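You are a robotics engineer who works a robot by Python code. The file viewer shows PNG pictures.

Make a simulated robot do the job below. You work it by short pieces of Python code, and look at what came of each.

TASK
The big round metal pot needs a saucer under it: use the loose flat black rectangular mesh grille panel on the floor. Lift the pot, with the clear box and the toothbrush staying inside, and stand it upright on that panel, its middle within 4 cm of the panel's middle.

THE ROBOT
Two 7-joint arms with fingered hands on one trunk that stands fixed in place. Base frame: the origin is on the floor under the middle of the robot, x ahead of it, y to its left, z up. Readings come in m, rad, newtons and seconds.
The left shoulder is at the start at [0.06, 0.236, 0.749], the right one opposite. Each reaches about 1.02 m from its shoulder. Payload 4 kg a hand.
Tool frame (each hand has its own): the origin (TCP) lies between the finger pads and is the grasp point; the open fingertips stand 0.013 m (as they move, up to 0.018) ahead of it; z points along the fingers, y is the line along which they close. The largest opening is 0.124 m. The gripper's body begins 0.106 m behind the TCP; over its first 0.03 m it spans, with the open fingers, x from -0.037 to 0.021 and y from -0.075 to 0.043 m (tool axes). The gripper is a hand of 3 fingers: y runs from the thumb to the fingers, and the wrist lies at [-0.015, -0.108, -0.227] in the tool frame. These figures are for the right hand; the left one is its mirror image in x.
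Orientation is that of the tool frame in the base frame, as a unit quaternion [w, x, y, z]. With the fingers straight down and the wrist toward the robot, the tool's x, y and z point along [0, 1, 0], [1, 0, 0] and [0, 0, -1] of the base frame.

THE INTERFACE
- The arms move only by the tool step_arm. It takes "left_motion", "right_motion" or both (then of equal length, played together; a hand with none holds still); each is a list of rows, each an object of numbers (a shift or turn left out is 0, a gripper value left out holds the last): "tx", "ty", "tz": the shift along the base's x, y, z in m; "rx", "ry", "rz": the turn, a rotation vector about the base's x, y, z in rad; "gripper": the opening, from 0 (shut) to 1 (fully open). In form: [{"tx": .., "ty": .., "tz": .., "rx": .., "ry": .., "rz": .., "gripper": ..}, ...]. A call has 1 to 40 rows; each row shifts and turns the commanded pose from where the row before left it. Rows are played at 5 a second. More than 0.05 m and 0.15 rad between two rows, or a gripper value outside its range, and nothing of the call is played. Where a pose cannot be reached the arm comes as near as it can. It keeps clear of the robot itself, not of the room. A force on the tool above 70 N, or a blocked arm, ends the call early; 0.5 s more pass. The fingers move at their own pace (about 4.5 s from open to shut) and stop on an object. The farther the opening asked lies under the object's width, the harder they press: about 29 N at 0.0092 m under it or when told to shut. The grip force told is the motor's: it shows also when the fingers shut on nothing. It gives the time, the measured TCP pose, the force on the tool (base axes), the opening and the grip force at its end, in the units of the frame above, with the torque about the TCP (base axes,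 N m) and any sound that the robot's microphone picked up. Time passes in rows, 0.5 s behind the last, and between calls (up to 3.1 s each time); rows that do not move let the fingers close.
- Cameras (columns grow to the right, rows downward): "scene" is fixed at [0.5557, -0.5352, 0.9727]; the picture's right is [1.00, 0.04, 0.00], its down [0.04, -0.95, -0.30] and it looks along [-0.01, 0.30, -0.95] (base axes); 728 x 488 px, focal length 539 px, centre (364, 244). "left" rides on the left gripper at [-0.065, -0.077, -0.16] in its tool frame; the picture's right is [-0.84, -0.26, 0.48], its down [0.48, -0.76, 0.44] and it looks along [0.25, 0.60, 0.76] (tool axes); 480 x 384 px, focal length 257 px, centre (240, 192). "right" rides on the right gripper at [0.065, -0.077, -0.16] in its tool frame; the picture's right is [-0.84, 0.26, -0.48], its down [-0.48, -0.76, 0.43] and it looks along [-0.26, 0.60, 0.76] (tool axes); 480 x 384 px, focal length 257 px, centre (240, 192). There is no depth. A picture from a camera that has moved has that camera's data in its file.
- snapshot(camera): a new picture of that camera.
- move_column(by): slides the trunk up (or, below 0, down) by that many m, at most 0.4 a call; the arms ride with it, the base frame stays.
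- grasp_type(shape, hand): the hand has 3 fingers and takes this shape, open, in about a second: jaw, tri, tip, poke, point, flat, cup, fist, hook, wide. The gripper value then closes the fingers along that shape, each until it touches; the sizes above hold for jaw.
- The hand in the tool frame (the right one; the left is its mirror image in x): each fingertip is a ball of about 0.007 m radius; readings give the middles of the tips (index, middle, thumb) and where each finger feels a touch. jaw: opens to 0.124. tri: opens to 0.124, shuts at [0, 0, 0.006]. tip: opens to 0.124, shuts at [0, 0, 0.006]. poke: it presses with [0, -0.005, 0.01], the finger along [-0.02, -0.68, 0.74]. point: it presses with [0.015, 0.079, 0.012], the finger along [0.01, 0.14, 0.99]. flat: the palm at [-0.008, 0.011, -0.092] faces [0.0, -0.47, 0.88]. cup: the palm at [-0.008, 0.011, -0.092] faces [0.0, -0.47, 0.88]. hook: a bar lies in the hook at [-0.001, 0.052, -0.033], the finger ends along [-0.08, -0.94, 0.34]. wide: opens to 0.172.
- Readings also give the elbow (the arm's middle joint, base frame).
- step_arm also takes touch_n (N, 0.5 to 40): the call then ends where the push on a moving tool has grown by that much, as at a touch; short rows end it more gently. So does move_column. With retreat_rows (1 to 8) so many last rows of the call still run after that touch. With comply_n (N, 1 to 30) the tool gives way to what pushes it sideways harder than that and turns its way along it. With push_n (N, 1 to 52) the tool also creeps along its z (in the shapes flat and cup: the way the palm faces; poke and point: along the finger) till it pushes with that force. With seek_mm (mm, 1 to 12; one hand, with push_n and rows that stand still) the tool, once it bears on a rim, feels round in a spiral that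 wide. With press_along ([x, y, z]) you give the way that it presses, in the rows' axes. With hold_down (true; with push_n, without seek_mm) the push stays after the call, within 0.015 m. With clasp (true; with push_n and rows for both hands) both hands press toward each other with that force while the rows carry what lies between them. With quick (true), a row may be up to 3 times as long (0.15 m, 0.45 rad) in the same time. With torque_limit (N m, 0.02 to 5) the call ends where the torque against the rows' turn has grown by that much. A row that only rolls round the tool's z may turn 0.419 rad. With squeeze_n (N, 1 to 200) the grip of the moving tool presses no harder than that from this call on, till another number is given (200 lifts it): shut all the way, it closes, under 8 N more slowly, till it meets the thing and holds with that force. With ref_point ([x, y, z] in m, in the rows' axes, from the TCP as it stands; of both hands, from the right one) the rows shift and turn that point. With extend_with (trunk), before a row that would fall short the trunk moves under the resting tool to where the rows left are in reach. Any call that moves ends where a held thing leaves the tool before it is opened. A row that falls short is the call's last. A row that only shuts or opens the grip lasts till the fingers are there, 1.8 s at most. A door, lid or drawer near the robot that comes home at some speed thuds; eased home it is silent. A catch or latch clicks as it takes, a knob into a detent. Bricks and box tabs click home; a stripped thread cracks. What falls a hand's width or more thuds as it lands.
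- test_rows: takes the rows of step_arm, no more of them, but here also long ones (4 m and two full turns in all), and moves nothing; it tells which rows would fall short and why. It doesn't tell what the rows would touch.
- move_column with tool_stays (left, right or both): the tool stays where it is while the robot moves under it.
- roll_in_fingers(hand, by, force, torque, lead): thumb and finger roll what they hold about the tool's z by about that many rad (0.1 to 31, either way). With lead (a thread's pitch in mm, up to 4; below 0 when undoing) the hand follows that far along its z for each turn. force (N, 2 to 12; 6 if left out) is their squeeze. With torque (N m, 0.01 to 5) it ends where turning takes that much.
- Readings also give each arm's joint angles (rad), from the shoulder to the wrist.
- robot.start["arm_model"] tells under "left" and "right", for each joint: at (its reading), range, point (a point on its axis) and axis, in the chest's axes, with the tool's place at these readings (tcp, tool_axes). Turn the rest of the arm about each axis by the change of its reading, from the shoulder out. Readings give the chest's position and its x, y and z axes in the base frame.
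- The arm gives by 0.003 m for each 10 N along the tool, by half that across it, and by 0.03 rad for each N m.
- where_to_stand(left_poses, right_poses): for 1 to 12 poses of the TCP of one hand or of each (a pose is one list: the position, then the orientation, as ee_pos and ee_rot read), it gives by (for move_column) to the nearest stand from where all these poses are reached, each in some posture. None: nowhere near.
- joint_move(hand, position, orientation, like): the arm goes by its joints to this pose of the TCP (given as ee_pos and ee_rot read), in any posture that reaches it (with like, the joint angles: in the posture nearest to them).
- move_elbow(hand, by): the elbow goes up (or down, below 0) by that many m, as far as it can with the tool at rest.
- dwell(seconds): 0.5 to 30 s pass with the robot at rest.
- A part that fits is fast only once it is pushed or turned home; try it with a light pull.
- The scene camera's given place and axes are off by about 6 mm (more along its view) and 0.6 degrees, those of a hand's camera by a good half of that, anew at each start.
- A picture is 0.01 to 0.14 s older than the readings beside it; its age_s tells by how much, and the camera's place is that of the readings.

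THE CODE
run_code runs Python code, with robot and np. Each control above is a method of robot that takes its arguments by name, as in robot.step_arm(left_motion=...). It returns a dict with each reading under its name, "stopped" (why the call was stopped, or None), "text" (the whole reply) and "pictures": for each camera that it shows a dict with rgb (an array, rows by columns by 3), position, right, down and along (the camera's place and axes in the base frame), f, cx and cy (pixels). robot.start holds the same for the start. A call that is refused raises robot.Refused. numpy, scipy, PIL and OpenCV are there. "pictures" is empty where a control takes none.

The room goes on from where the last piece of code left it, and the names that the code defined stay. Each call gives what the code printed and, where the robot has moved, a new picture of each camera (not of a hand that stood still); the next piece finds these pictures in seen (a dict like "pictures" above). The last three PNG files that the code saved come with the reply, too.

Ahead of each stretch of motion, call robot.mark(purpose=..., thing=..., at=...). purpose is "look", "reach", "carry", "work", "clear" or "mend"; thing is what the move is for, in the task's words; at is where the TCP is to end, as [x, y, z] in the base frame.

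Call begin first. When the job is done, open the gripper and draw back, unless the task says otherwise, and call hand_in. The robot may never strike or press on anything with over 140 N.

Request:
begin()

```text
The code runs in /workdir/runs/start0.
clock: 0.0
left_ee_pos: [0.6328, -0.0528, 0.2844]
left_ee_rot: [-0.001, 0.707, 0.707, 0.0]
left_wrist_force: [0.9, 0.1, 0.2]
left_ft_torque: [0.0, -0.02, -0.01]
left_gripper_width: 0.1239
left_grasp_force: 0.1
left_shape: jaw
left_fingertips: [[-0.0091, 0.0688, 0.0051], [0.0091, 0.0695, 0.0048], [0.0006, -0.0694, 0.0022]]
left_joint angles: [-0.651, 1.412, -0.353, 1.62, 0.857, -0.37, -0.333]
left_elbow: [0.3833, 0.0261, 0.851]
right_ee_pos: [0.3721, -0.4901, 0.2657]
right_ee_rot: [-0.001, 0.707, 0.707, 0.0]
right_wrist_force: [0.3, 0.7, 0.1]
right_ft_torque: [0.04, 0.0, 0.0]
right_gripper_width: 0.1236
right_grasp_force: 0.1
right_shape: jaw
right_fingertips: [[0.0083, 0.0694, 0.0047], [-0.009, 0.0695, 0.0053], [0.0, -0.069, 0.0023]]
right_joint angles: [1.075, 0.888, 0.049, 2.189, -0.627, -0.649, -0.534]
right_elbow: [0.2229, -0.5851, 0.8538]
trunk travel left (down, up): [-0.112, 0.478]
chest position: [0.0023, -0.0011, 0.7497]
chest axes: [[1.0, 0.0, -0.0019], [0.0, 1.0, 0.0018], [0.0019, -0.0018, 1.0]]
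at 0 s; pictures: scene, right, left
```

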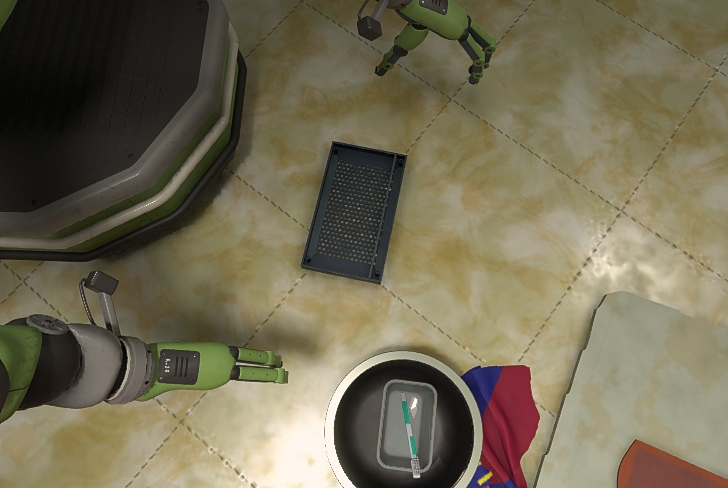

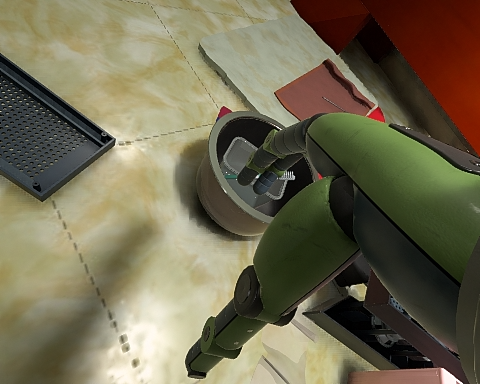

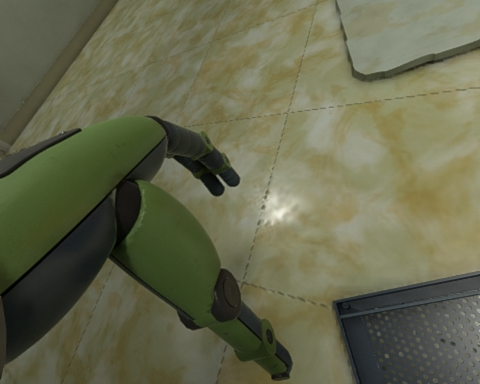

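```python
from PIL import Image
P=robot.start["pictures"]
for k,p in P.items():
    print(k,{a:(np.round(b,4).tolist() if a!='rgb' else b.shape) for a,b in p.items()})
print(robot.start.keys())
print(robot.start["arm_model"])
def crop(p,box,s,name):
    im=Image.fromarray(p['rgb']).crop(box); im=im.resize((im.width*s,im.height*s),Image.BICUBIC); im.save(name)
crop(P['scene'],(300,330,560,488),4,'a.png')
crop(P['scene'],(280,125,430,300),6,'b.png')
crop(P['right'],(170,80,340,260),6,'c.png')
```

```text
scene {'position': [0.5557, -0.5352, 0.9727], 'right': [0.9993, 0.0369, 0.0], 'down': [0.0352, -0.9526, -0.3022], 'along': [-0.0112, 0.302, -0.9533], 'f': 538.6, 'cx': 364.0, 'cy': 244.0, 'age_s': 0.036, 'rgb': (488, 728, 3)}
right {'position': [0.2954, -0.4253, 0.4249], 'right': [0.2571, -0.8375, 0.4822], 'down': [-0.7609, -0.4831, -0.4332], 'along': [0.5957, -0.2556, -0.7614], 'f': 257.3, 'cx': 240.0, 'cy': 192.0, 'age_s': 0.025, 'rgb': (384, 480, 3)}
left {'position': [0.5552, -0.1182, 0.4447], 'right': [-0.2578, -0.8366, -0.4834], 'down': [-0.7606, 0.4842, -0.4323], 'along': [0.5957, 0.2561, -0.7612], 'f': 257.3, 'cx': 240.0, 'cy': 192.0, 'age_s': 0.039, 'rgb': (384, 480, 3)}
dict_keys(['stopped', 'text', 'clock', 'left_ee_pos', 'left_ee_rot', 'left_wrist_force', 'left_ft_torque', 'left_gripper_width', 'left_grasp_force', 'left_shape', 'left_fingertips', 'left_joint angles', 'left_elbow', 'right_ee_pos', 'right_ee_rot', 'right_wrist_force', 'right_ft_torque', 'right_gripper_width', 'right_grasp_force', 'right_shape', 'right_fingertips', 'right_joint angles', 'right_elbow', 'trunk travel left (down, up)', 'chest position', 'chest axes', 'pictures', 'arm_model'])
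{'left': {'at': [-0.65153, 1.41162, -0.35308, 1.62019, 0.85661, -0.37001, -0.33249], 'range': [[-2.25147, 2.25147], [-1.46608, 2.05949], [-2.56563, 2.56563], [0.03491, 2.56563], [-2.86234, 2.86234], [-2.00713, 2.00713], [-3.00197, 3.00197]], 'point': [[0.0589, 0.1777, -0.1616], [0.0586, 0.237, 0.0], [0.1521, 0.1764, 0.0425], [0.3834, 0.0295, 0.1052], [0.4493, -0.005, 0.0045], [0.5227, -0.0355, -0.2352], [0.565, -0.0356, -0.291]], 'axis': [[-0.0018, 0.3446, 0.9388], [0.607, 0.7464, -0.2728], [-0.7844, 0.5074, -0.3567], [0.5253, 0.8492, 0.053], [-0.2906, 0.1206, 0.9492], [-0.2601, 0.9447, -0.1997], [-0.604, 0.0021, 0.797]], 'slides': [False, False, False, False, False, False, False], 'tcp': [0.6309, -0.0512, -0.4616], 'tool_axes': [[0.0, 1.0, -0.0026], [1.0, 0.0, 0.0027], [0.0027, -0.0027, -1.0]]}, 'right': {'at': [1.07442, 0.8882, 0.048, 2.18952, -0.6271, -0.64926, -0.53442], 'range': [[-2.25147, 2.25147], [-1.46608, 2.05949], [-2.56563, 2.56563], [0.03491, 2.56563], [-2.86234, 2.86234], [-2.00713, 2.00713], [-3.00197, 3.00197]], 'point': [[0.0589, -0.1755, -0.1609], [0.0586, -0.2342, 0.0008], [0.1026, -0.3364, 0.0439], [0.2187, -0.584, 0.1086], [0.2462, -0.5804, -0.0135], [0.263, -0.5033, -0.2534], [0.3053, -0.5034, -0.3092]], 'axis': [[0.0018, 0.3412, -0.94], [0.879, 0.4476, 0.1642], [0.3688, -0.8566, 0.3609], [0.8635, 0.4595, 0.2081], [0.0664, 0.3055, -0.9499], [0.4058, 0.8614, 0.3054], [0.604, -0.002, -0.797]], 'slides': [False, False, False, False, False, False, False], 'tcp': [0.3712, -0.4888, -0.4798], 'tool_axes': [[-0.0001, 1.0, -0.0026], [1.0, 0.0001, 0.0027], [0.0027, -0.0026, -1.0]]}}
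at 0 s; pictures: a.png, b.png, c.png
```

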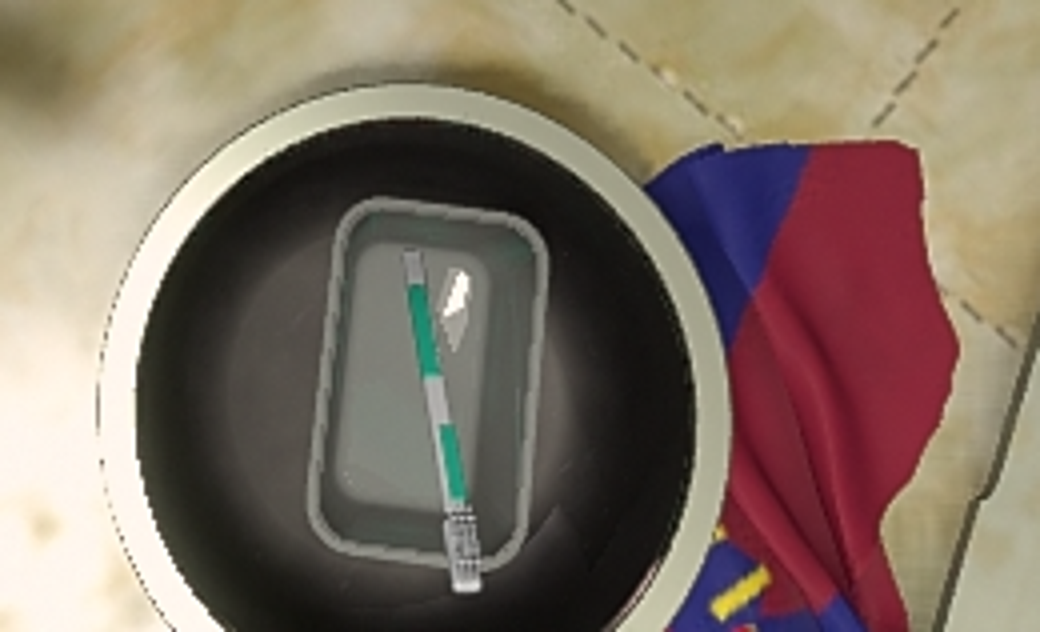

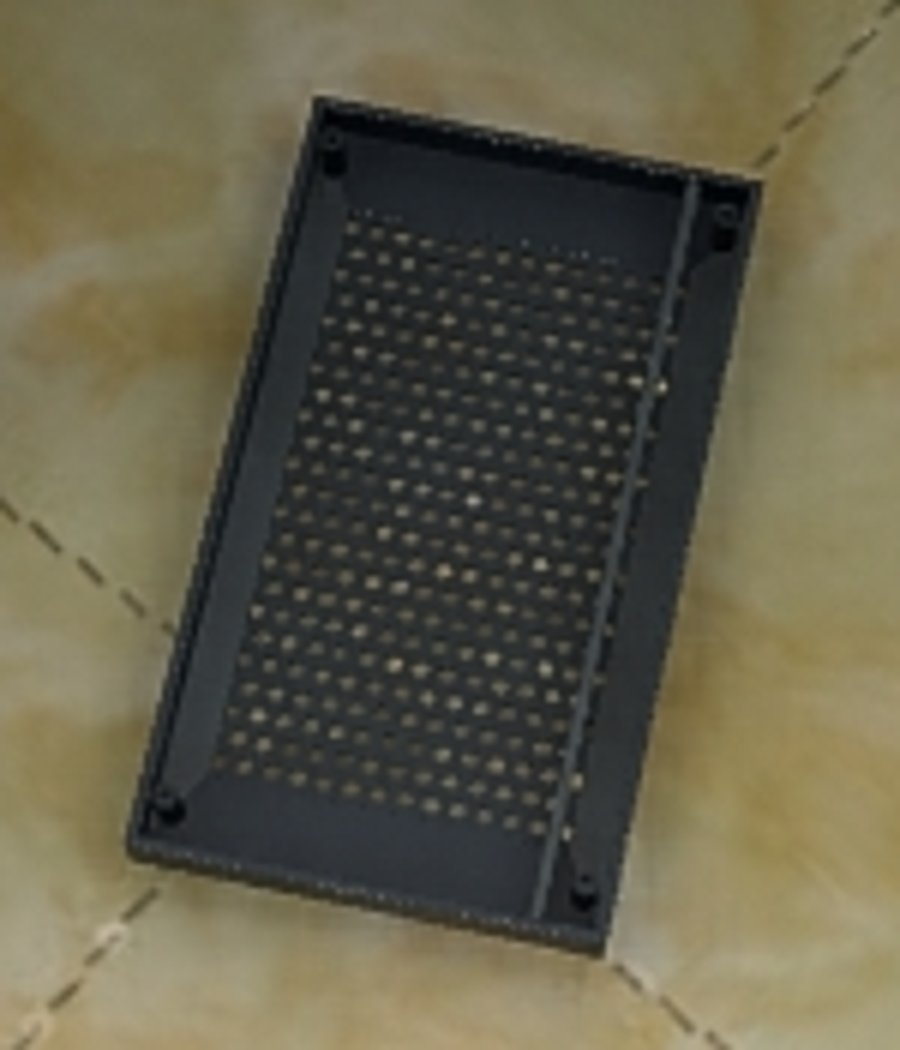

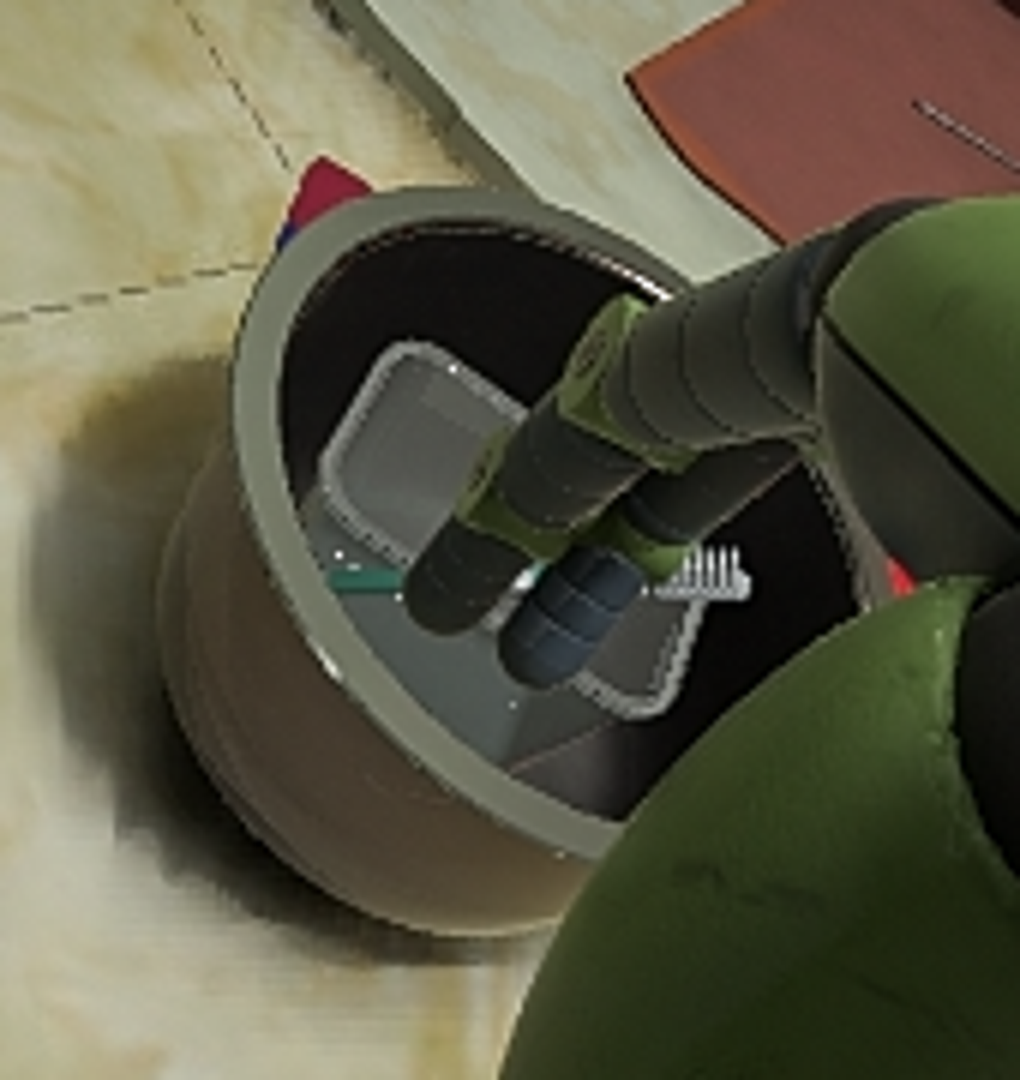

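```python
from scipy.optimize import least_squares
from scipy.spatial.transform import Rotation as Rot
def ray(p,u,v):
    d=np.array(p['along'])+np.array(p['right'])*(u-p['cx'])/p['f']+np.array(p['down'])*(v-p['cy'])/p['f']
    return np.array(p['position']),d/np.linalg.norm(d)
def onz(p,u,v,z):
    o,d=ray(p,u,v); return o+d*(z-o[2])/d[2]
def proj(p,X):
    X=np.atleast_2d(X)-np.array(p['position'])
    w=X@np.array(p['along'])
    return np.c_[p['cx']+p['f']*(X@np.array(p['right']))/w,p['cy']+p['f']*(X@np.array(p['down']))/w]
def tri(obs):
    A=np.zeros((3,3));b=np.zeros(3)
    for p,u,v in obs:
        o,d=ray(p,u,v);M=np.eye(3)-np.outer(d,d);A+=M;b+=M@o
    X=np.linalg.solve(A,b)
    return X,[np.round(proj(p,X)[0]-[u,v],1).tolist() for p,u,v in obs]
S,Rc,L=P['scene'],P['right'],P['left']
so=[(300+x/4,330+y/4) for x,y in [(98,410),(120,290),(190,180),(290,110),(410,84),(530,107),(645,190),(712,300),(732,410),(718,530),(675,625),(170,625),(115,525)]]
si=[(300+x/4,330+y/4) for x,y in [(136,410),(160,295),(215,208),(310,140),(415,118),(520,138),(620,210),(678,310),(695,410),(680,520),(625,620),(215,622),(155,525)]]
ro=[(170+x/6,80+y/6) for x,y in [(232,400),(245,310),(290,240),(370,197),(450,186),(540,202),(630,240),(690,280),(245,510),(290,630),(370,735),(470,818),(590,862)]]
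ri=[(170+x/6,80+y/6) for x,y in [(277,400),(295,320),(350,255),(440,222),(530,228),(620,260),(295,520),(340,620),(420,710),(510,778),(615,822)]]
def res(q):
    cx,cy,z,Ro,Ri=q; r=[]
    for p,pts,R in [(S,so,Ro),(S,si,Ri),(Rc,ro,Ro),(Rc,ri,Ri)]:
        for u,v in pts:
            X=onz(p,u,v,z); r.append(np.hypot(X[0]-cx,X[1]-cy)-R)
    return r
f=least_squares(res,[0.6,-0.55,0.15,0.12,0.1]);print(f.x,np.round(f.fun,4))
sc=[(280+x/6,125+y/6) for x,y in [(314,96),(764,182),(604,950),(127,852)]]
for z in (0,0.01,0.02):
    C=np.array([onz(S,u,v,z) for u,v in sc]);print(z,C.round(4),C.mean(0),[np.linalg.norm(C[i]-C[(i+1)%4]).round(4) for i in range(4)])
crop(Rc,(0,40,140,220),6,'a.png');crop(L,(320,260,480,384),6,'b.png');crop(Rc,(0,0,480,384),2,'c.png')
```

```text
[ 0.615685   -0.5586108   0.12732451  0.11708557  0.10343827] [ 0.0006  0.0014  0.0016  0.002   0.0027  0.0033  0.0027  0.002   0.0002
 -0.0003 -0.     -0.0014  0.0002  0.0001  0.0004  0.0011  0.0023  0.0034
  0.0045  0.004   0.0022  0.0001 -0.0007 -0.001  -0.0005  0.0002 -0.0036
 -0.0031 -0.0031 -0.0038 -0.0028 -0.0019  0.0001  0.001  -0.002   0.0011
  0.0019  0.0023 -0.0011 -0.0027 -0.003  -0.0036 -0.003  -0.0013  0.0016
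 -0.0016  0.     -0.001  -0.0009 -0.0007]
0 [[ 0.4724 -0.0116  0.    ]
 [ 0.624  -0.0381  0.    ]
 [ 0.5779 -0.3023  0.    ]
 [ 0.4286 -0.2765  0.    ]] [ 5.25717436e-01 -1.57109835e-01  2.77555756e-17] [np.float64(0.1538), np.float64(0.2682), np.float64(0.1516), np.float64(0.2684)]
0.01 [[ 0.4733 -0.017   0.01  ]
 [ 0.6233 -0.0432  0.01  ]
 [ 0.5777 -0.3047  0.01  ]
 [ 0.4299 -0.2791  0.01  ]] [ 0.52602568 -0.16099685  0.01      ] [np.float64(0.1523), np.float64(0.2654), np.float64(0.15), np.float64(0.2656)]
0.02 [[ 0.4741 -0.0224  0.02  ]
 [ 0.6226 -0.0483  0.02  ]
 [ 0.5775 -0.3071  0.02  ]
 [ 0.4312 -0.2818  0.02  ]] [ 0.52633392 -0.16488387  0.02      ] [np.float64(0.1507), np.float64(0.2627), np.float64(0.1485), np.float64(0.2629)]
at 0 s; pictures: a.png, b.png, c.png
```

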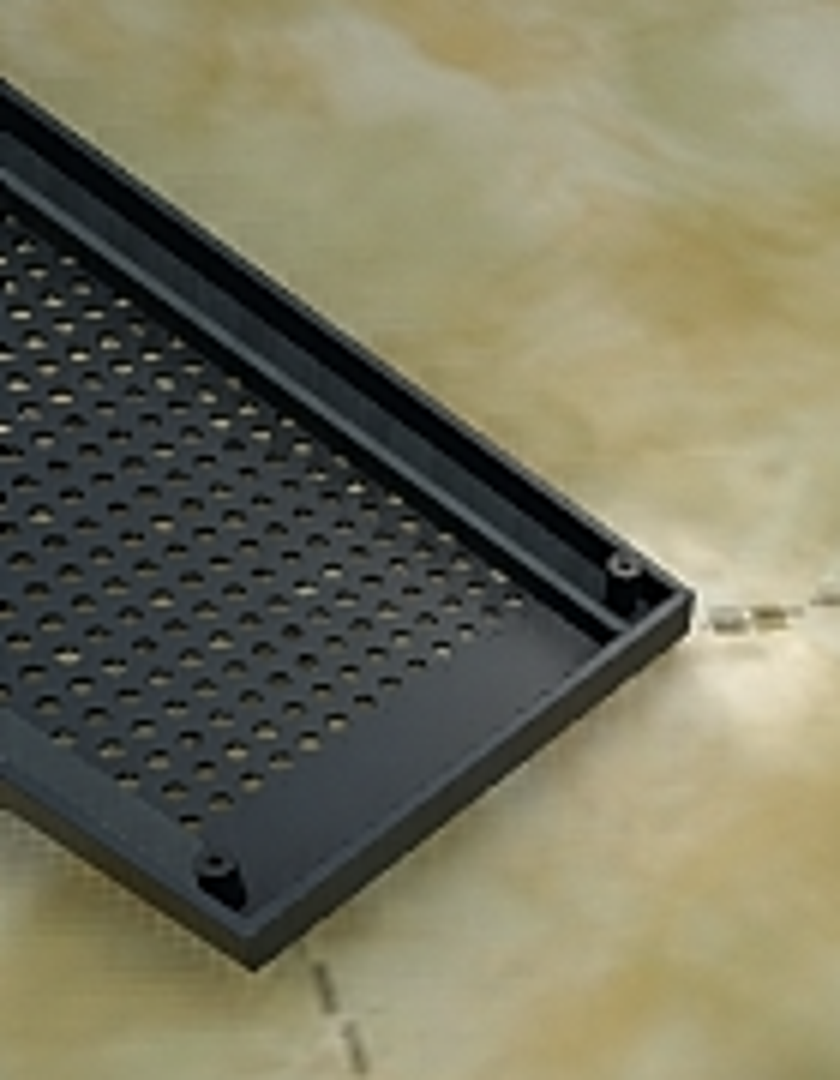

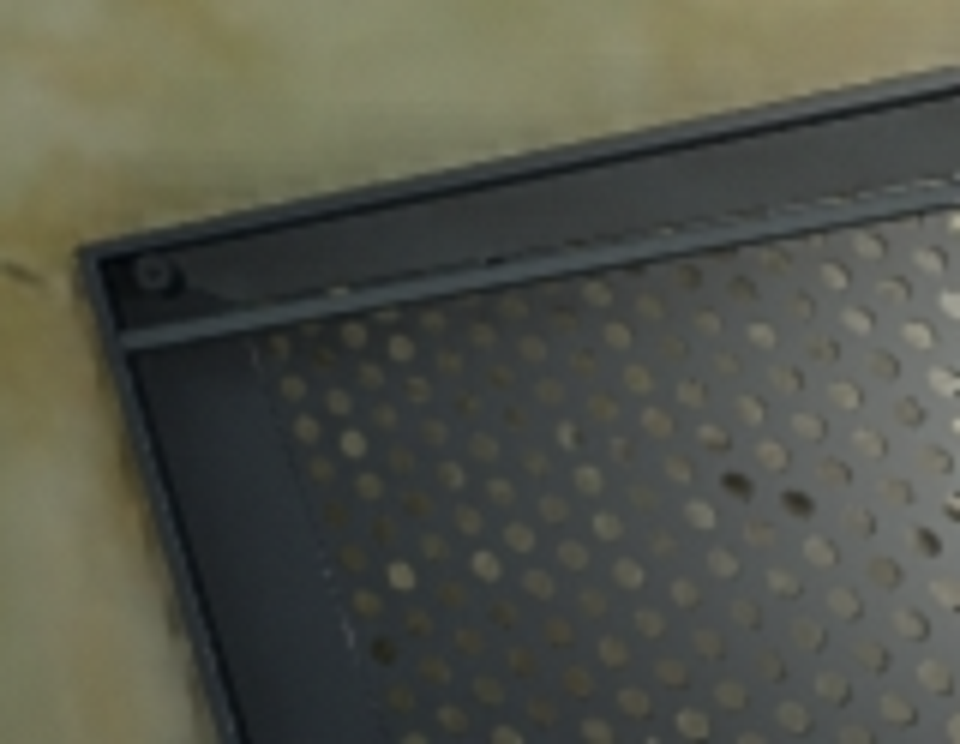

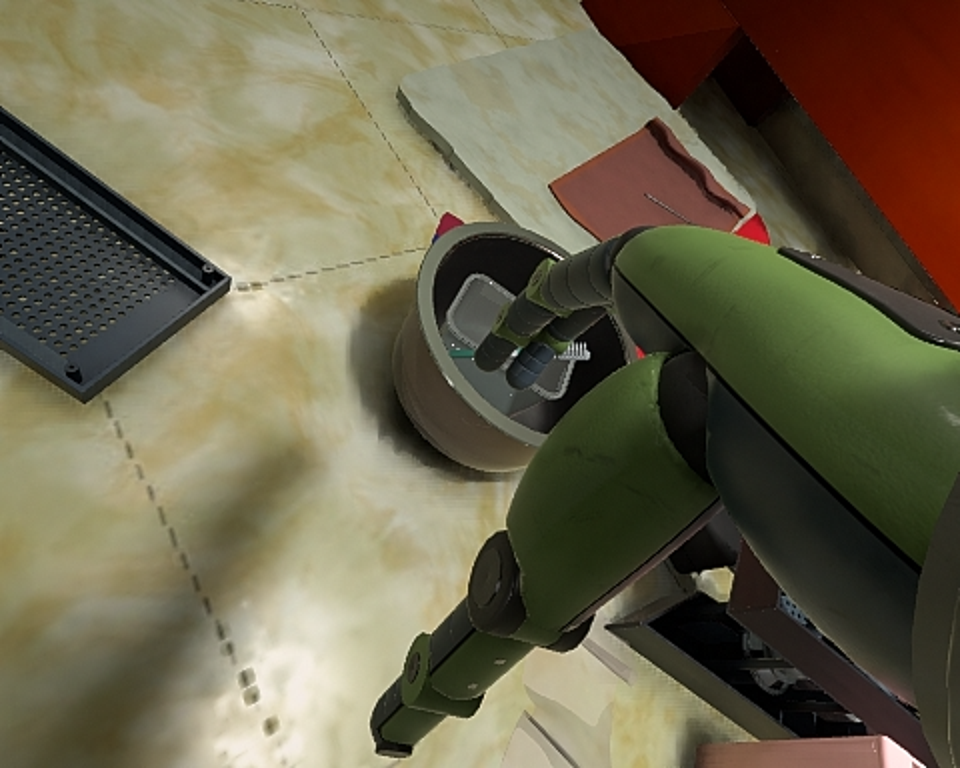

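```python
print('panel c', tri([(S,*sc[2]),(Rc,694/6,40+592/6)]))
print('panel d', tri([(S,280+129/6,125+845/6),(Rc,252/6,40+935/6)]))
print('panel b', tri([(S,*sc[1]),(L,320+80/6,260+248/6)]))
b=onz(Rc,255/6,40+972/6,0);print(b,[ (h,proj(Rc,b+[0,0,h])[0]*6-[0,240]) for h in (0.01,0.015,0.02)])
print(onz(Rc,690/6,40+630/6,0), onz(L,320+80/6,260+248/6,0.014))
print('brush head',tri([(S,300+467/4,330+590/4),(Rc,170+750/6,80+588/6)]))
print('box corner',tri([(S,300+535/4,330+228/4),(Rc,170+405/6,80+345/6)]))
print('box corner',tri([(S,300+355/4,330+210/4),(Rc,170+325/6,80+480/6)]))
print('box corner',tri([(S,300+322/4,330+535/4),(Rc,170+655/6,80+712/6)]))
crop(S,(345,0,515,100),6,'a.png');crop(S,(60,260,300,420),4,'b.png');crop(L,(0,90,320,384),3,'c.png')
```

```text
panel c (array([ 0.57763532, -0.31028725,  0.01961953]), [[0.0, 1.8], [-1.7, -1.2]])
panel d (array([ 0.43250906, -0.28461608,  0.02027859]), [[0.2, 2.7], [-3.9, -1.7]])
panel b (array([ 0.61990797, -0.06149528,  0.04526135]), [[-0.5, 0.1], [-0.4, -0.6]])
[ 0.43185038 -0.28896177  0.        ] [(0.01, array([250.57259697, 954.79630241])), (0.015, array([248.32441439, 945.92419692])), (0.02, array([246.02797584, 936.86165668]))]
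[ 0.57809586 -0.31426135  0.        ] [ 0.62401505 -0.05730786  0.014     ]
brush head (array([ 0.63509261, -0.62257989,  0.11441456]), [[-0.9, 1.7], [-0.9, -1.1]])
box corner (array([ 0.66285231, -0.49271797,  0.09745116]), [[-0.6, 2.0], [-1.2, -1.2]])
box corner (array([ 0.59226489, -0.4870612 ,  0.10102931]), [[-0.3, 1.0], [-0.6, -0.7]])
box corner (array([ 0.58184995, -0.60662186,  0.1005372 ]), [[-0.9, 1.5], [-0.8, -1.0]])
at 0 s; pictures: a.png, b.png, c.png
```

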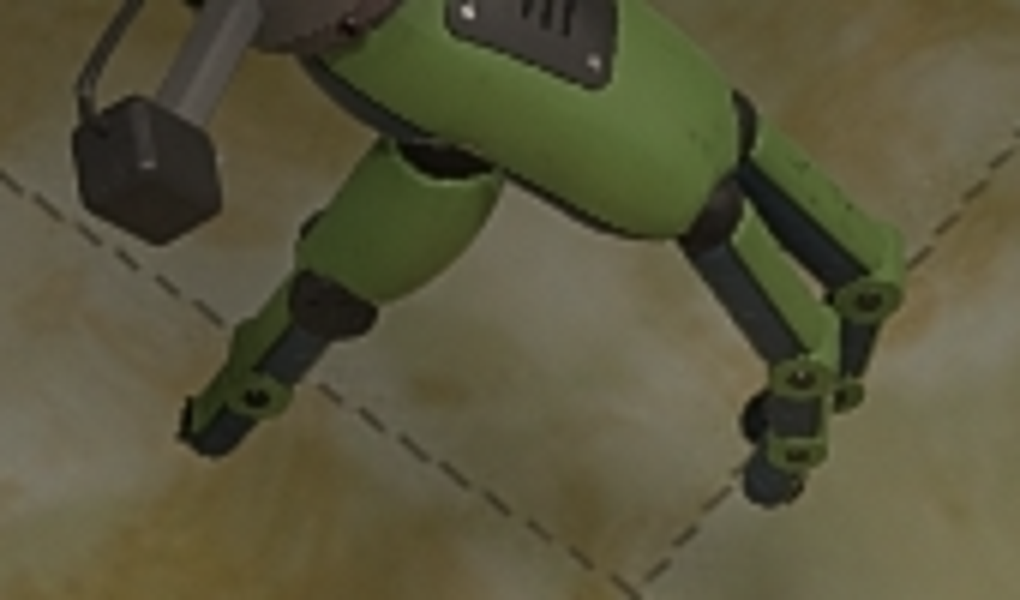

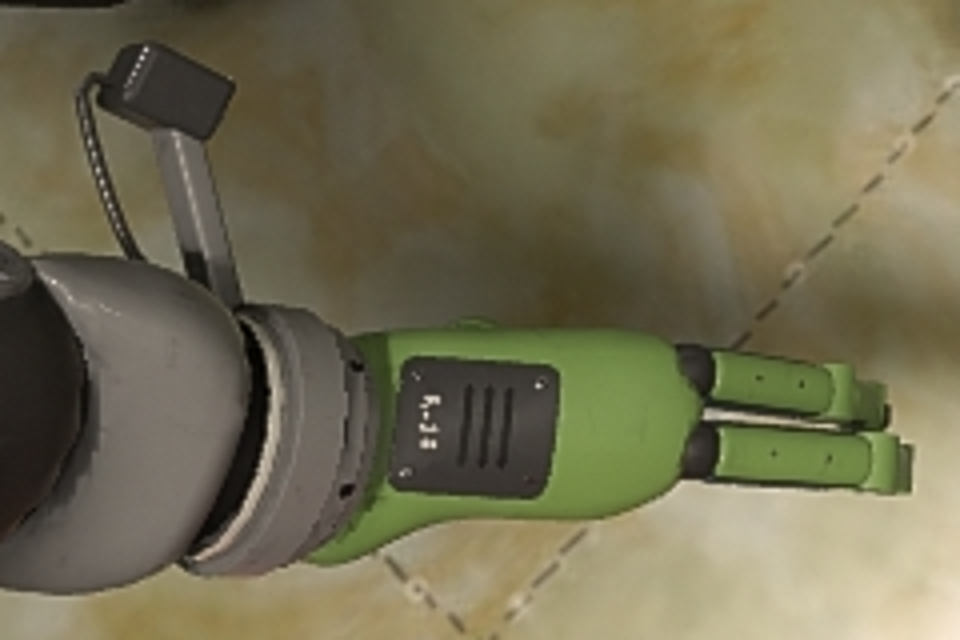

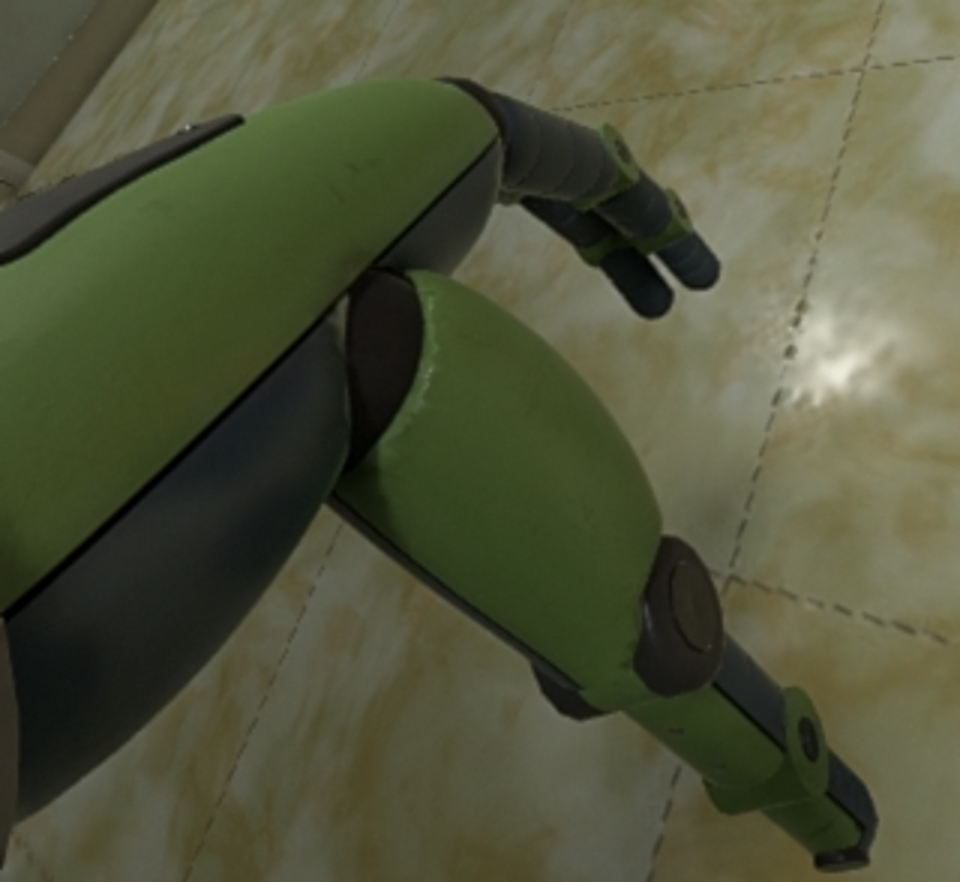

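```python
def adj(p,x):
    R=Rot.from_rotvec(x[3:6]); q=dict(p)
    q['position']=np.array(p['position'])+x[:3]
    for k in('right','down','along'): q[k]=R.apply(p[k])
    return q
def Rq(q): return Rot.from_quat([q[1],q[2],q[3],q[0]])
st=robot.start
Rl,pl=Rq(st['left_ee_rot']),np.array(st['left_ee_pos']);Rr,pr=Rq(st['right_ee_rot']),np.array(st['right_ee_pos'])
tl=Rl.apply(st['left_fingertips'])+pl; tr=Rr.apply(st['right_fingertips'])+pr
print((proj(S,tl)-[345,0])*6,(proj(L,tl)-[0,90])*3,(proj(Rc,tr)-[170,80])*6,(proj(S,tr)-[60,260])*4)
def res(q):
    s,r,l=adj(S,q[:6]),adj(Rc,q[6:12]),adj(L,q[12:18]); o=[]
    o+=list(q[:3]/0.005)+list(q[3:6]/0.007)+list(q[6:9]/0.0025)+list(q[9:12]/0.004)+list(q[12:15]/0.0025)+list(q[15:18]/0.004)
    h=q[18]
    def pair(a,ua,b,ub,z,sg=0.7): o.extend((proj(b,onz(a,*ua,z))[0]-ub)/sg)
    pair(s,sc[2],r,(694/6,40+592/6),h);pair(s,(280+129/6,125+845/6),r,(252/6,40+935/6),h);pair(s,sc[1],l,(320+80/6,260+248/6),h)
    pair(s,(621.5,211.5),r,(150,4),0);
    o.extend((proj(s,tl[0])[0]-(345+773/6,478/6))/0.8);o.extend((proj(s,tl[2])[0]-(345+212/6,430/6))/0.8)
    o.extend((proj(l,tl[0])[0]-(697/3,90+268/3))/1);o.extend((proj(l,tl[1])[0]-(651/3,90+297/3))/1)
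    o.extend((proj(r,tr[0])[0]-(170+447/6,80+594/6))/1);o.extend((proj(r,tr[1])[0]-(170+538/6,80+648/6))/1)
    o.append((h-0.019)/0.003)
    cx,cy,z,Ro,Ri=q[19:24]
    for p,pts,R in [(s,so,Ro),(s,si,Ri),(r,ro,Ro),(r,ri,Ri)]:
        for u,v in pts:
            X=onz(p,u,v,z); o.append((np.hypot(X[0]-cx,X[1]-cy)-R)/0.0015)
    return o
f=least_squares(res,np.r_[np.zeros(18),0.018,0.615,-0.56,0.13,0.117,0.103]);print(f.x.round(4),np.round(f.fun,1))
xs=f.x[:6].copy();S2,R2,L2=adj(S,f.x[:6]),adj(Rc,f.x[6:12]),adj(L,f.x[12:18])
C=np.array([onz(S2,u,v,f.x[18]) for u,v in sc]);print(C.round(4),C.mean(0))
print('brush head',tri([(S2,300+467/4,330+590/4),(R2,170+750/6,80+588/6)]))
print('box corner',tri([(S2,300+535/4,330+228/4),(R2,170+405/6,80+345/6)]))
print('box corner',tri([(S2,300+355/4,330+210/4),(R2,170+325/6,80+480/6)]))
print('box corner',tri([(S2,300+322/4,330+535/4),(R2,170+655/6,80+712/6)]))
for n,a,b in [('thumb IP',(257,398),(808,738)),('thumb MCP',(325,315),(690,605)),('idx PIP',(801,379),(622,152)),('idx DIP',(797,456),(679,208)),('idx MCP',(708,225),(485,115))]:
    X,e=tri([(S2,345+a[0]/6,a[1]/6),(L2,b[0]/3,90+b[1]/3)]);print(n,Rl.inv().apply(X-pl).round(4),e)
```

```text
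[[771.47560643 512.92500829]
 [772.74755008 449.35703332]
 [216.56024306 454.25626213]] [[703.5892203  263.49953882]
 [652.24759752 291.41112617]
 [832.40037994 815.2527716 ]] [[ 459.55882816  584.47446638]
 [ 553.57750749  643.43659311]
 [ 188.68481194 1694.13105047]] [[868.80890182 431.93654162]
 [864.80309733 487.21172705]
 [435.90461508 441.40919393]]
[ 1.000e-04  8.000e-04 -2.200e-03 -8.000e-03 -6.000e-04 -1.400e-03
  4.000e-04 -1.100e-03  3.200e-03  3.800e-03  1.600e-03 -1.000e-03
  6.000e-04 -1.500e-03  2.000e-04  1.300e-03  2.000e-04 -1.300e-03
  2.120e-02  6.163e-01 -5.622e-01  1.286e-01  1.174e-01  1.037e-01] [ 0.   0.2 -0.4 -1.1 -0.1 -0.2  0.2 -0.5  1.3  1.   0.4 -0.3  0.2 -0.6
  0.1  0.3  0.  -0.3  1.6  0.9 -1.2 -0.3 -0.4  0.3 -0.  -0.6 -0.4  0.8
  0.2 -1.4  1.1 -0.  -0.6 -0.4 -0.1 -0.4  0.4  0.3  0.7  0.1  0.1 -0.4
 -0.5 -0.3  0.1  0.   0.1 -0.6 -0.4  0.3 -0.3  0.3 -0.1 -0.6 -0.6 -0.3
  0.2  1.   1.   0.3 -0.6 -0.5 -0.1  0.4  0.5 -0.8 -0.2 -0.1 -0.7 -0.4
 -0.3  0.3  0.4 -0.1  1.6  1.7  1.5 -1.3 -0.1 -0.1 -0.5 -0.3  0.2  1.4
  0.1  0.8 -0.3 -0.8 -1.1]
[[ 0.4761 -0.0331  0.0212]
 [ 0.6234 -0.0588  0.0212]
 [ 0.5783 -0.3151  0.0212]
 [ 0.4329 -0.2898  0.0212]] [ 0.52767133 -0.17418759  0.02117361]
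brush head (array([ 0.63659231, -0.62659808,  0.11372719]), [[-0.2, 0.2], [-0.1, -0.1]])
box corner (array([ 0.66398604, -0.49625953,  0.09766815]), [[-0.1, 0.1], [-0.1, -0.1]])
box corner (array([ 0.59363411, -0.49055448,  0.10077584]), [[0.2, -0.8], [0.6, 0.6]])
box corner (array([ 0.58348485, -0.61076562,  0.09919166]), [[-0.1, 0.1], [-0.0, -0.0]])
thumb IP [-0.0122 -0.0594 -0.0267] [[0.1, -0.0], [0.3, 0.3]]
thumb MCP [-0.0186 -0.0457 -0.0677] [[0.2, -0.3], [1.1, 0.4]]
idx PIP [-0.0186  0.0648 -0.0491] [[-0.1, 0.0], [-0.0, -0.0]]
idx DIP [-0.0172  0.0704 -0.0182] [[0.1, -0.2], [0.5, 0.1]]
idx MCP [-0.0151  0.0352 -0.0952] [[-0.1, 0.9], [-2.2, 0.1]]
at 0 s; pictures: none, as the robot has not moved
```

```python
import cv2
pc=np.array([0.6163,-0.5622]);H=0.1286;pan=np.array([0.5277,-0.1742])
def overlay(p,box,s,circs,name,pts=(),gam=1):
    im=Image.fromarray((255*(p['rgb']/255.)**gam).astype(np.uint8)).crop(box); im=np.array(im.resize((im.width*s,im.height*s),Image.BICUBIC))
    for c,z,r,col in circs:
        a=np.linspace(0,2*np.pi,120);X=np.c_[c[0]+r*np.cos(a),c[1]+r*np.sin(a),np.full(120,z)]
        for u,v in (proj(p,X)-box[:2])*s:
            if abs(u)<1e4 and abs(v)<1e4: cv2.circle(im,(int(u),int(v)),1,col,-1)
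    for X in pts:
        u,v=(proj(p,X)[0]-box[:2])*s; cv2.circle(im,(int(u),int(v)),4,(255,0,255),1)
    Image.fromarray(im).save(name)
overlay(R2,(170,80,340,260),6,[(pc,H,0.1174,(255,0,0)),(pc,H,0.1037,(255,0,0)),(pc,0.08,0.108,(0,255,255)),(pc,0.03,0.108,(0,255,0)),(pc,0.0,0.09,(255,255,0))],'a.png',gam=0.7)
overlay(S2,(300,330,560,488),4,[(pc,H,0.1174,(255,0,0)),(pc,H,0.1037,(255,0,0)),(pc,0.03,0.1037,(0,255,0)),(pc,0.005,0.08,(255,255,0))],'b.png',gam=0.55)
R0=Rot.from_matrix(np.array([[0,1,0],[1,0,0],[0,0,-1]]).T)
def ori(phi,tilt): return Rot.from_euler('z',phi,degrees=True)*Rot.from_euler('y',tilt,degrees=True)*R0
def wq(R): q=R.as_quat(); return [q[3],q[0],q[1],q[2]]
for phi in(-20,-8,10):
  for tilt in (0,5):
    u=np.array([np.cos(np.radians(phi)),np.sin(np.radians(phi))])
    poses=[[*(c+0.105*u),z,*wq(ori(phi,tilt))] for c,z in[(pc,0.063),(pc,0.17),(pan,0.08),(pan,0.2)]]
    print(phi,tilt,robot.where_to_stand(right_poses=[[float(x) for x in p] for p in poses])['text'])
for t in (0,20,35):
    u=np.array([-0.57,0.82])
    print('left',t,robot.where_to_stand(left_poses=[[float(x) for x in [*(pc+0.105*u),0.105,*wq(ori(-55,-t))]]])['text'])
```

```text
-20 0 by: None
-20 5 by: None
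-8 0 by: None
-8 5 by: None
10 0 by: None
10 5 by: None
left 0 by: None
left 20 by: None
left 35 by: None
at 0 s; pictures: scene, a.png, b.png
```

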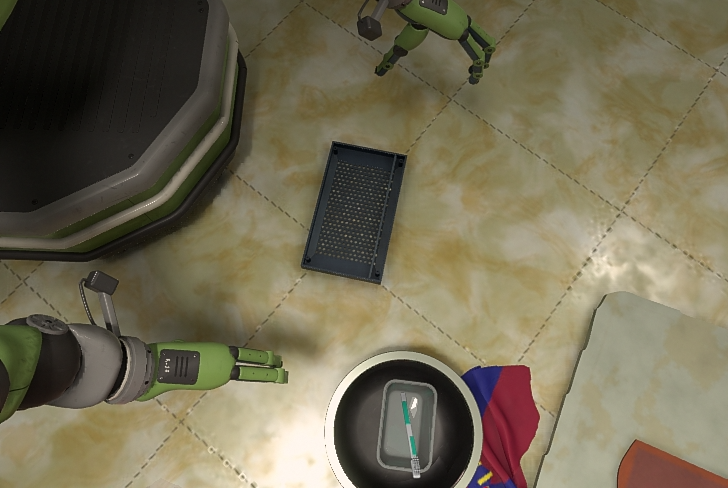

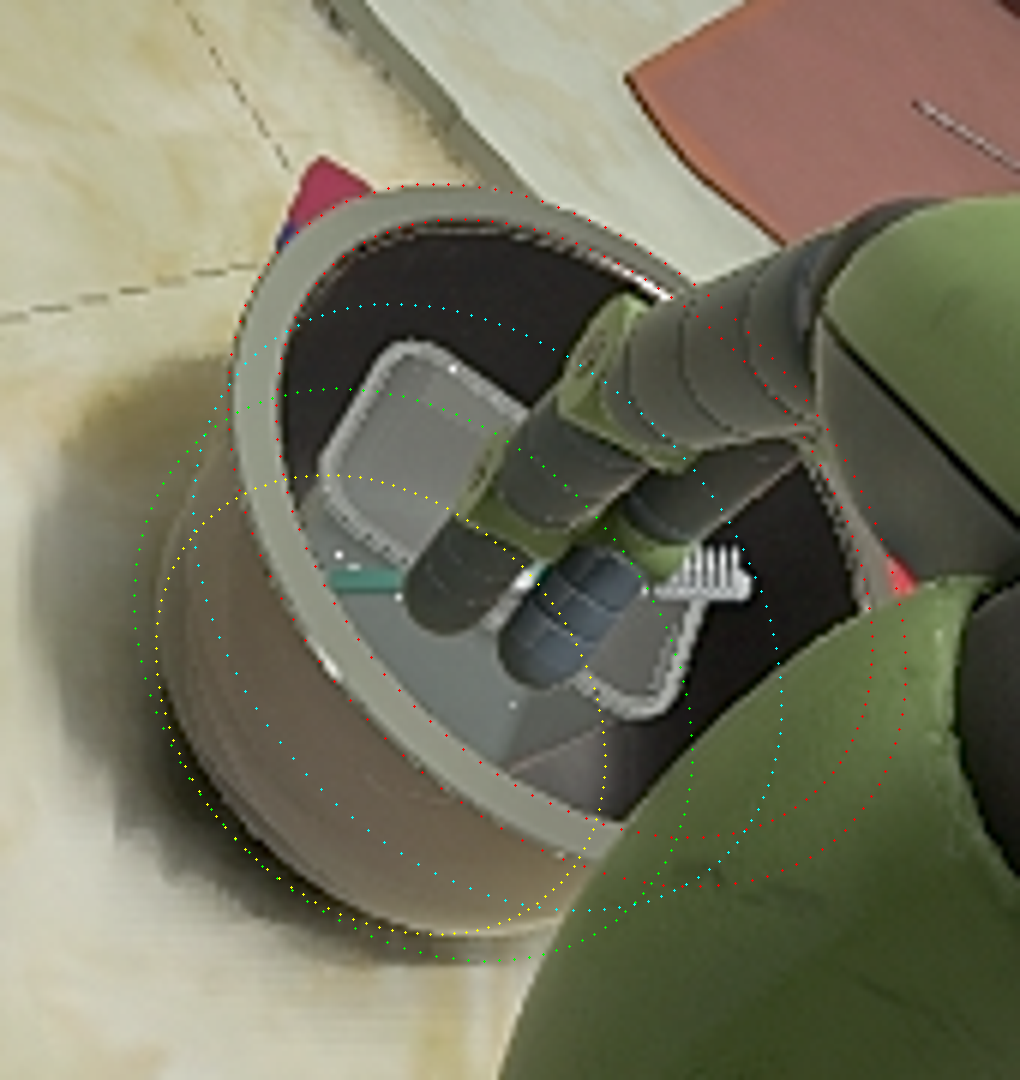

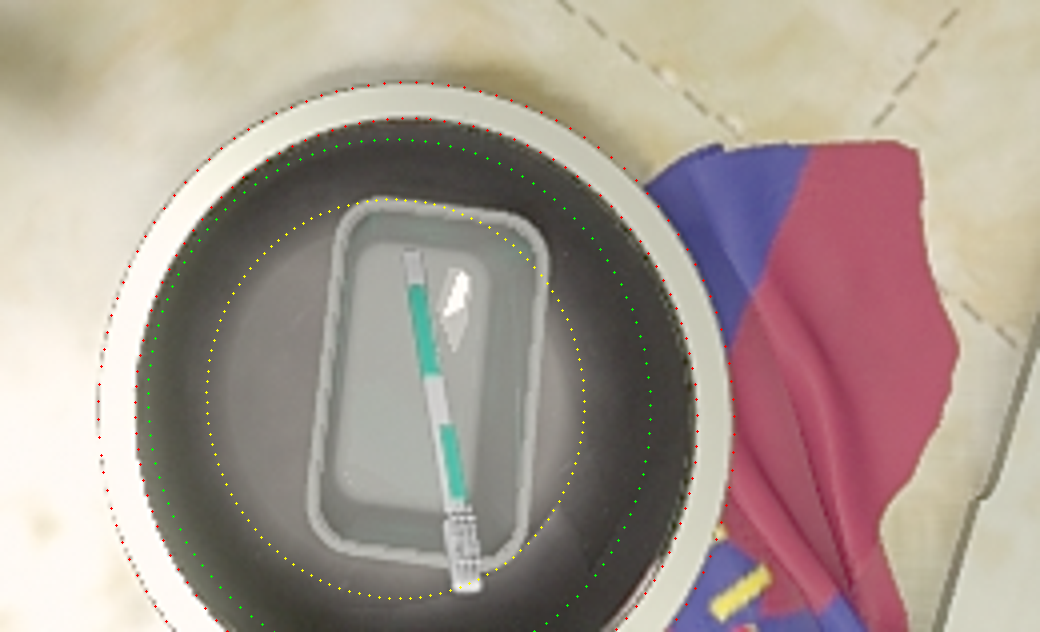

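```python
def fl(x): return [float(a) for a in x]
def U(phi): return np.array([np.cos(np.radians(phi)),np.sin(np.radians(phi))])
def row(p0,Ra,p1,Rb,g=None):
    d=np.array(p1)-p0; w=(Rb*Ra.inv()).as_rotvec()
    r=dict(zip(('tx','ty','tz','rx','ry','rz'),fl([*d,*w])))
    if g is not None: r['gripper']=float(g)
    return r
print(wq(ori(0,0)), ori(0,5).apply([-0.015,-0.108,-0.227]))
for name,p,R in [('far',[*(pc+0.103*U(-8)),0.065],ori(-8,0)),('far hi',[*(pc+0.103*U(-8)),0.17],ori(-8,0)),('far pan',[*(pan+0.103*U(-8)),0.085],ori(-8,0)),
   ('near',[*(pc-0.103*U(-8)),0.07],ori(-8,0)),('near -25',[*(pc-0.103*U(-8)),0.07],ori(-8,-25)),('near -25 pan',[*(pan-0.103*U(-8)),0.09],ori(-8,-25))]:
    print(name,robot.where_to_stand(right_poses=[fl([*p,*wq(R)])])['text'])
    print('   ',robot.test_rows(right_motion=[row(pr,Rr,p,R)])['text'])
```

```text
[np.float64(0.0), np.float64(0.7071067811865476), np.float64(0.7071067811865476), np.float64(0.0)] [-0.08780467 -0.015       0.23554902]
far by: None
    right hand would fall short: row 1 (row 1: the arm is stretched; short by 0.019 m and 0.0 rad; the last pose is in reach with the trunk moved by -0.05 m; with extend_with the robot looks for a place from which the rows are in reach)
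right fingertips at the last pose, as now bent (base frame): [[0.788, -0.578, 0.061], [0.785, -0.594, 0.061], [0.65, -0.566, 0.064]]
far hi by: -0.1
    every row is in reach
right fingertips at the last pose, as now bent (base frame): [[0.788, -0.578, 0.166], [0.785, -0.594, 0.166], [0.65, -0.566, 0.169]]
far pan by: -0.1
    every row is in reach
right fingertips at the last pose, as now bent (base frame): [[0.699, -0.19, 0.081], [0.697, -0.206, 0.081], [0.561, -0.178, 0.084]]
near by: -0.1
    every row is in reach
right fingertips at the last pose, as now bent (base frame): [[0.584, -0.549, 0.066], [0.581, -0.566, 0.066], [0.446, -0.538, 0.069]]
near -25 by: -0.1
    every row is in reach
right fingertips at the last pose, as now bent (base frame): [[0.579, -0.548, 0.096], [0.577, -0.565, 0.096], [0.453, -0.539, 0.04]]
near -25 pan by: None
    right hand would fall short: row 1 (row 1: the arm would meet the robot's body; short by 0.097 m and 0.105 rad; no clear posture reaches the last pose from here; it does with the tool turned by [0.07, 0.524, 0.0] rad about the base axes; with extend_with the robot looks for a place from which the rows are in reach)
right fingertips at the last pose, as now bent (base frame): [[0.491, -0.16, 0.116], [0.488, -0.177, 0.116], [0.364, -0.151, 0.06]]
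at 0 s; pictures: scene
```

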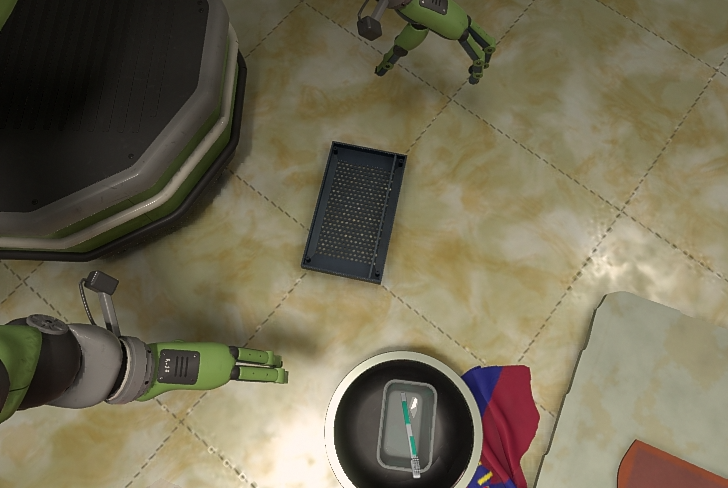

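```python
from scipy.spatial.transform import Slerp
def ease(t): return 0.5-0.5*np.cos(np.pi*t)
def line(p0,Ra,p1,Rb,n,g=None):
    s=ease(np.linspace(0,1,n+1)); sl=Slerp([0,1],Rot.concatenate([Ra,Rb]))
    p0=np.array(p0);p1=np.array(p1)
    return [row(p0+(p1-p0)*s[i],sl(s[i]),p0+(p1-p0)*s[i+1],sl(s[i+1]),g) for i in range(n)]
def show(r):
    print('\n'.join(l for l in r['text'].split('\n') if not l.startswith('left_')))
PHI,TILT=-7,5
Rg=ori(PHI,TILT); pg=np.array([*(pc+0.104*U(PHI)),0.060])
print(robot.test_rows(right_motion=[row(pr,Rr,pg,Rg)])['text'])
ph=np.array([*(pc+0.106*U(PHI)),0.272])
rr=line(pr,Rr,ph,Rg,15,0.43); ll=line(pl,Rl,pl+[-0.02,0.22,0.05],Rl,15)
t=robot.test_rows(right_motion=rr,left_motion=ll)['text'];print(t)
if 'every row is in reach' in t:
    robot.mark(purpose='reach',thing='big round metal pot',at=fl(pg))
    r=robot.step_arm(right_motion=rr,left_motion=ll);print(r['text'])
```

```text
right hand would fall short: row 1 (row 1: the arm is stretched; short by 0.033 m and 0.017 rad; the last pose is in reach with the trunk moved by -0.1 m; with extend_with the robot looks for a place from which the rows are in reach)
right fingertips at the last pose, as now bent (base frame): [[0.788, -0.575, 0.05], [0.786, -0.592, 0.05], [0.651, -0.566, 0.065]]
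every row is in reach
left fingertips at the last pose, as now bent (base frame): [[0.681, 0.16, 0.33], [0.681, 0.177, 0.33], [0.543, 0.168, 0.333]]
right fingertips at the last pose, as now bent (base frame): [[0.79, -0.575, 0.262], [0.788, -0.591, 0.262], [0.653, -0.566, 0.277]]
clock: 4.3
left_ee_pos: [0.6123, 0.167, 0.334]
left_ee_rot: [-0.001, 0.707, 0.707, 0.0]
left_wrist_force: [-0.2, 1.1, -1.5]
left_ft_torque: [0.0, -0.01, -0.02]
left_gripper_width: 0.1239
left_grasp_force: 0.1
left_shape: jaw
left_fingertips: [[-0.0091, 0.0688, 0.0051], [0.0091, 0.0695, 0.0048], [0.0006, -0.0694, 0.0022]]
left_joint angles: [-0.215, 1.061, -0.279, 1.991, 0.258, -0.534, -0.23]
left_elbow: [0.4194, 0.2265, 0.9245]
right_ee_pos: [0.7214, -0.5749, 0.2735]
right_ee_rot: [-0.032, 0.748, 0.662, -0.029]
right_wrist_force: [0.3, -0.2, 0.1]
right_ft_torque: [-0.01, 0.01, -0.03]
right_gripper_width: 0.0518
right_grasp_force: 0.1
right_shape: jaw
right_fingertips: [[0.0086, 0.0332, 0.0045], [-0.0086, 0.0325, 0.0051], [0.0, -0.034, 0.007]]
right_joint angles: [0.682, 1.225, 0.14, 1.037, -0.363, 0.206, -0.333]
right_elbow: [0.3627, -0.4938, 0.7589]
left joints allow a turn about the tool's z of: [3.84, -5.76]
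right joints allow a turn about the tool's z of: [1.571, -0.698]
trunk travel left (down, up): [-0.112, 0.478]
chest position: [0.0013, -0.0015, 0.7486]
chest axes: [[1.0, 0.0, -0.0027], [0.0, 1.0, 0.0011], [0.0027, -0.0011, 1.0]]
at 4 s; pictures: scene, right, left
```

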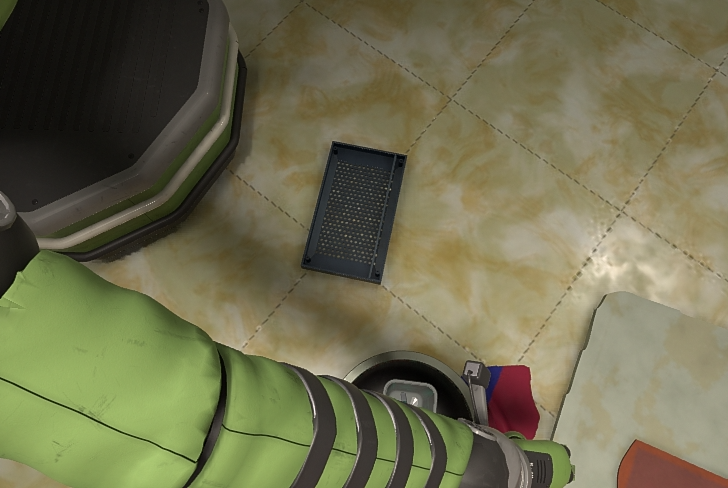

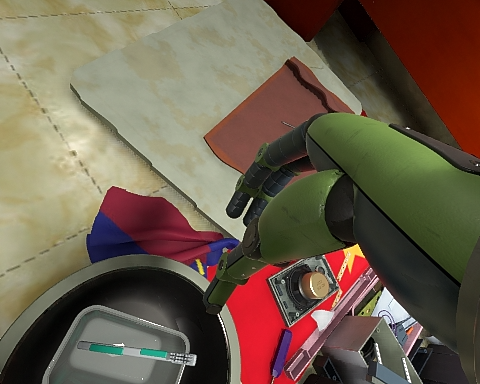

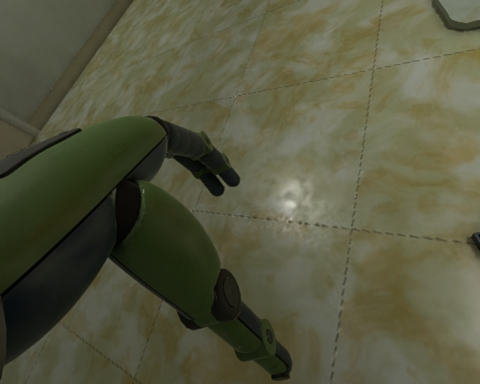

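```python
# hand-camera correction, carried in tool axes
xt=np.r_[Rr.inv().apply(f.x[6:9]),Rr.inv().apply(f.x[9:12])]
def hc(p,r):
    R=Rq(r['right_ee_rot']); return adj(p,np.r_[R.apply(xt[:3]),R.apply(xt[3:])])
r1=r;V1raw=seen['right'];V1=hc(V1raw,r)
overlay(V1,(0,170,280,384),4,[(pc,H,0.1174,(255,0,0)),(pc,H,0.1037,(255,0,0))],'a.png',gam=0.7,pts=[[*(pc+0.14*U(PHI)),0.02]])
overlay(V1,(180,100,400,330),4,[],'b.png',gam=0.6,pts=Rq(r['right_ee_rot']).apply(r['right_fingertips'])+r['right_ee_pos'])
print(tri([(S2,300+742/4,330+592/4),(V1,200,267)]))
```

```text
(array([ 0.76404924, -0.63567783, -0.00506398]), [[0.7, 0.0], [-0.2, 0.7]])
at 4 s; pictures: a.png, b.png
```

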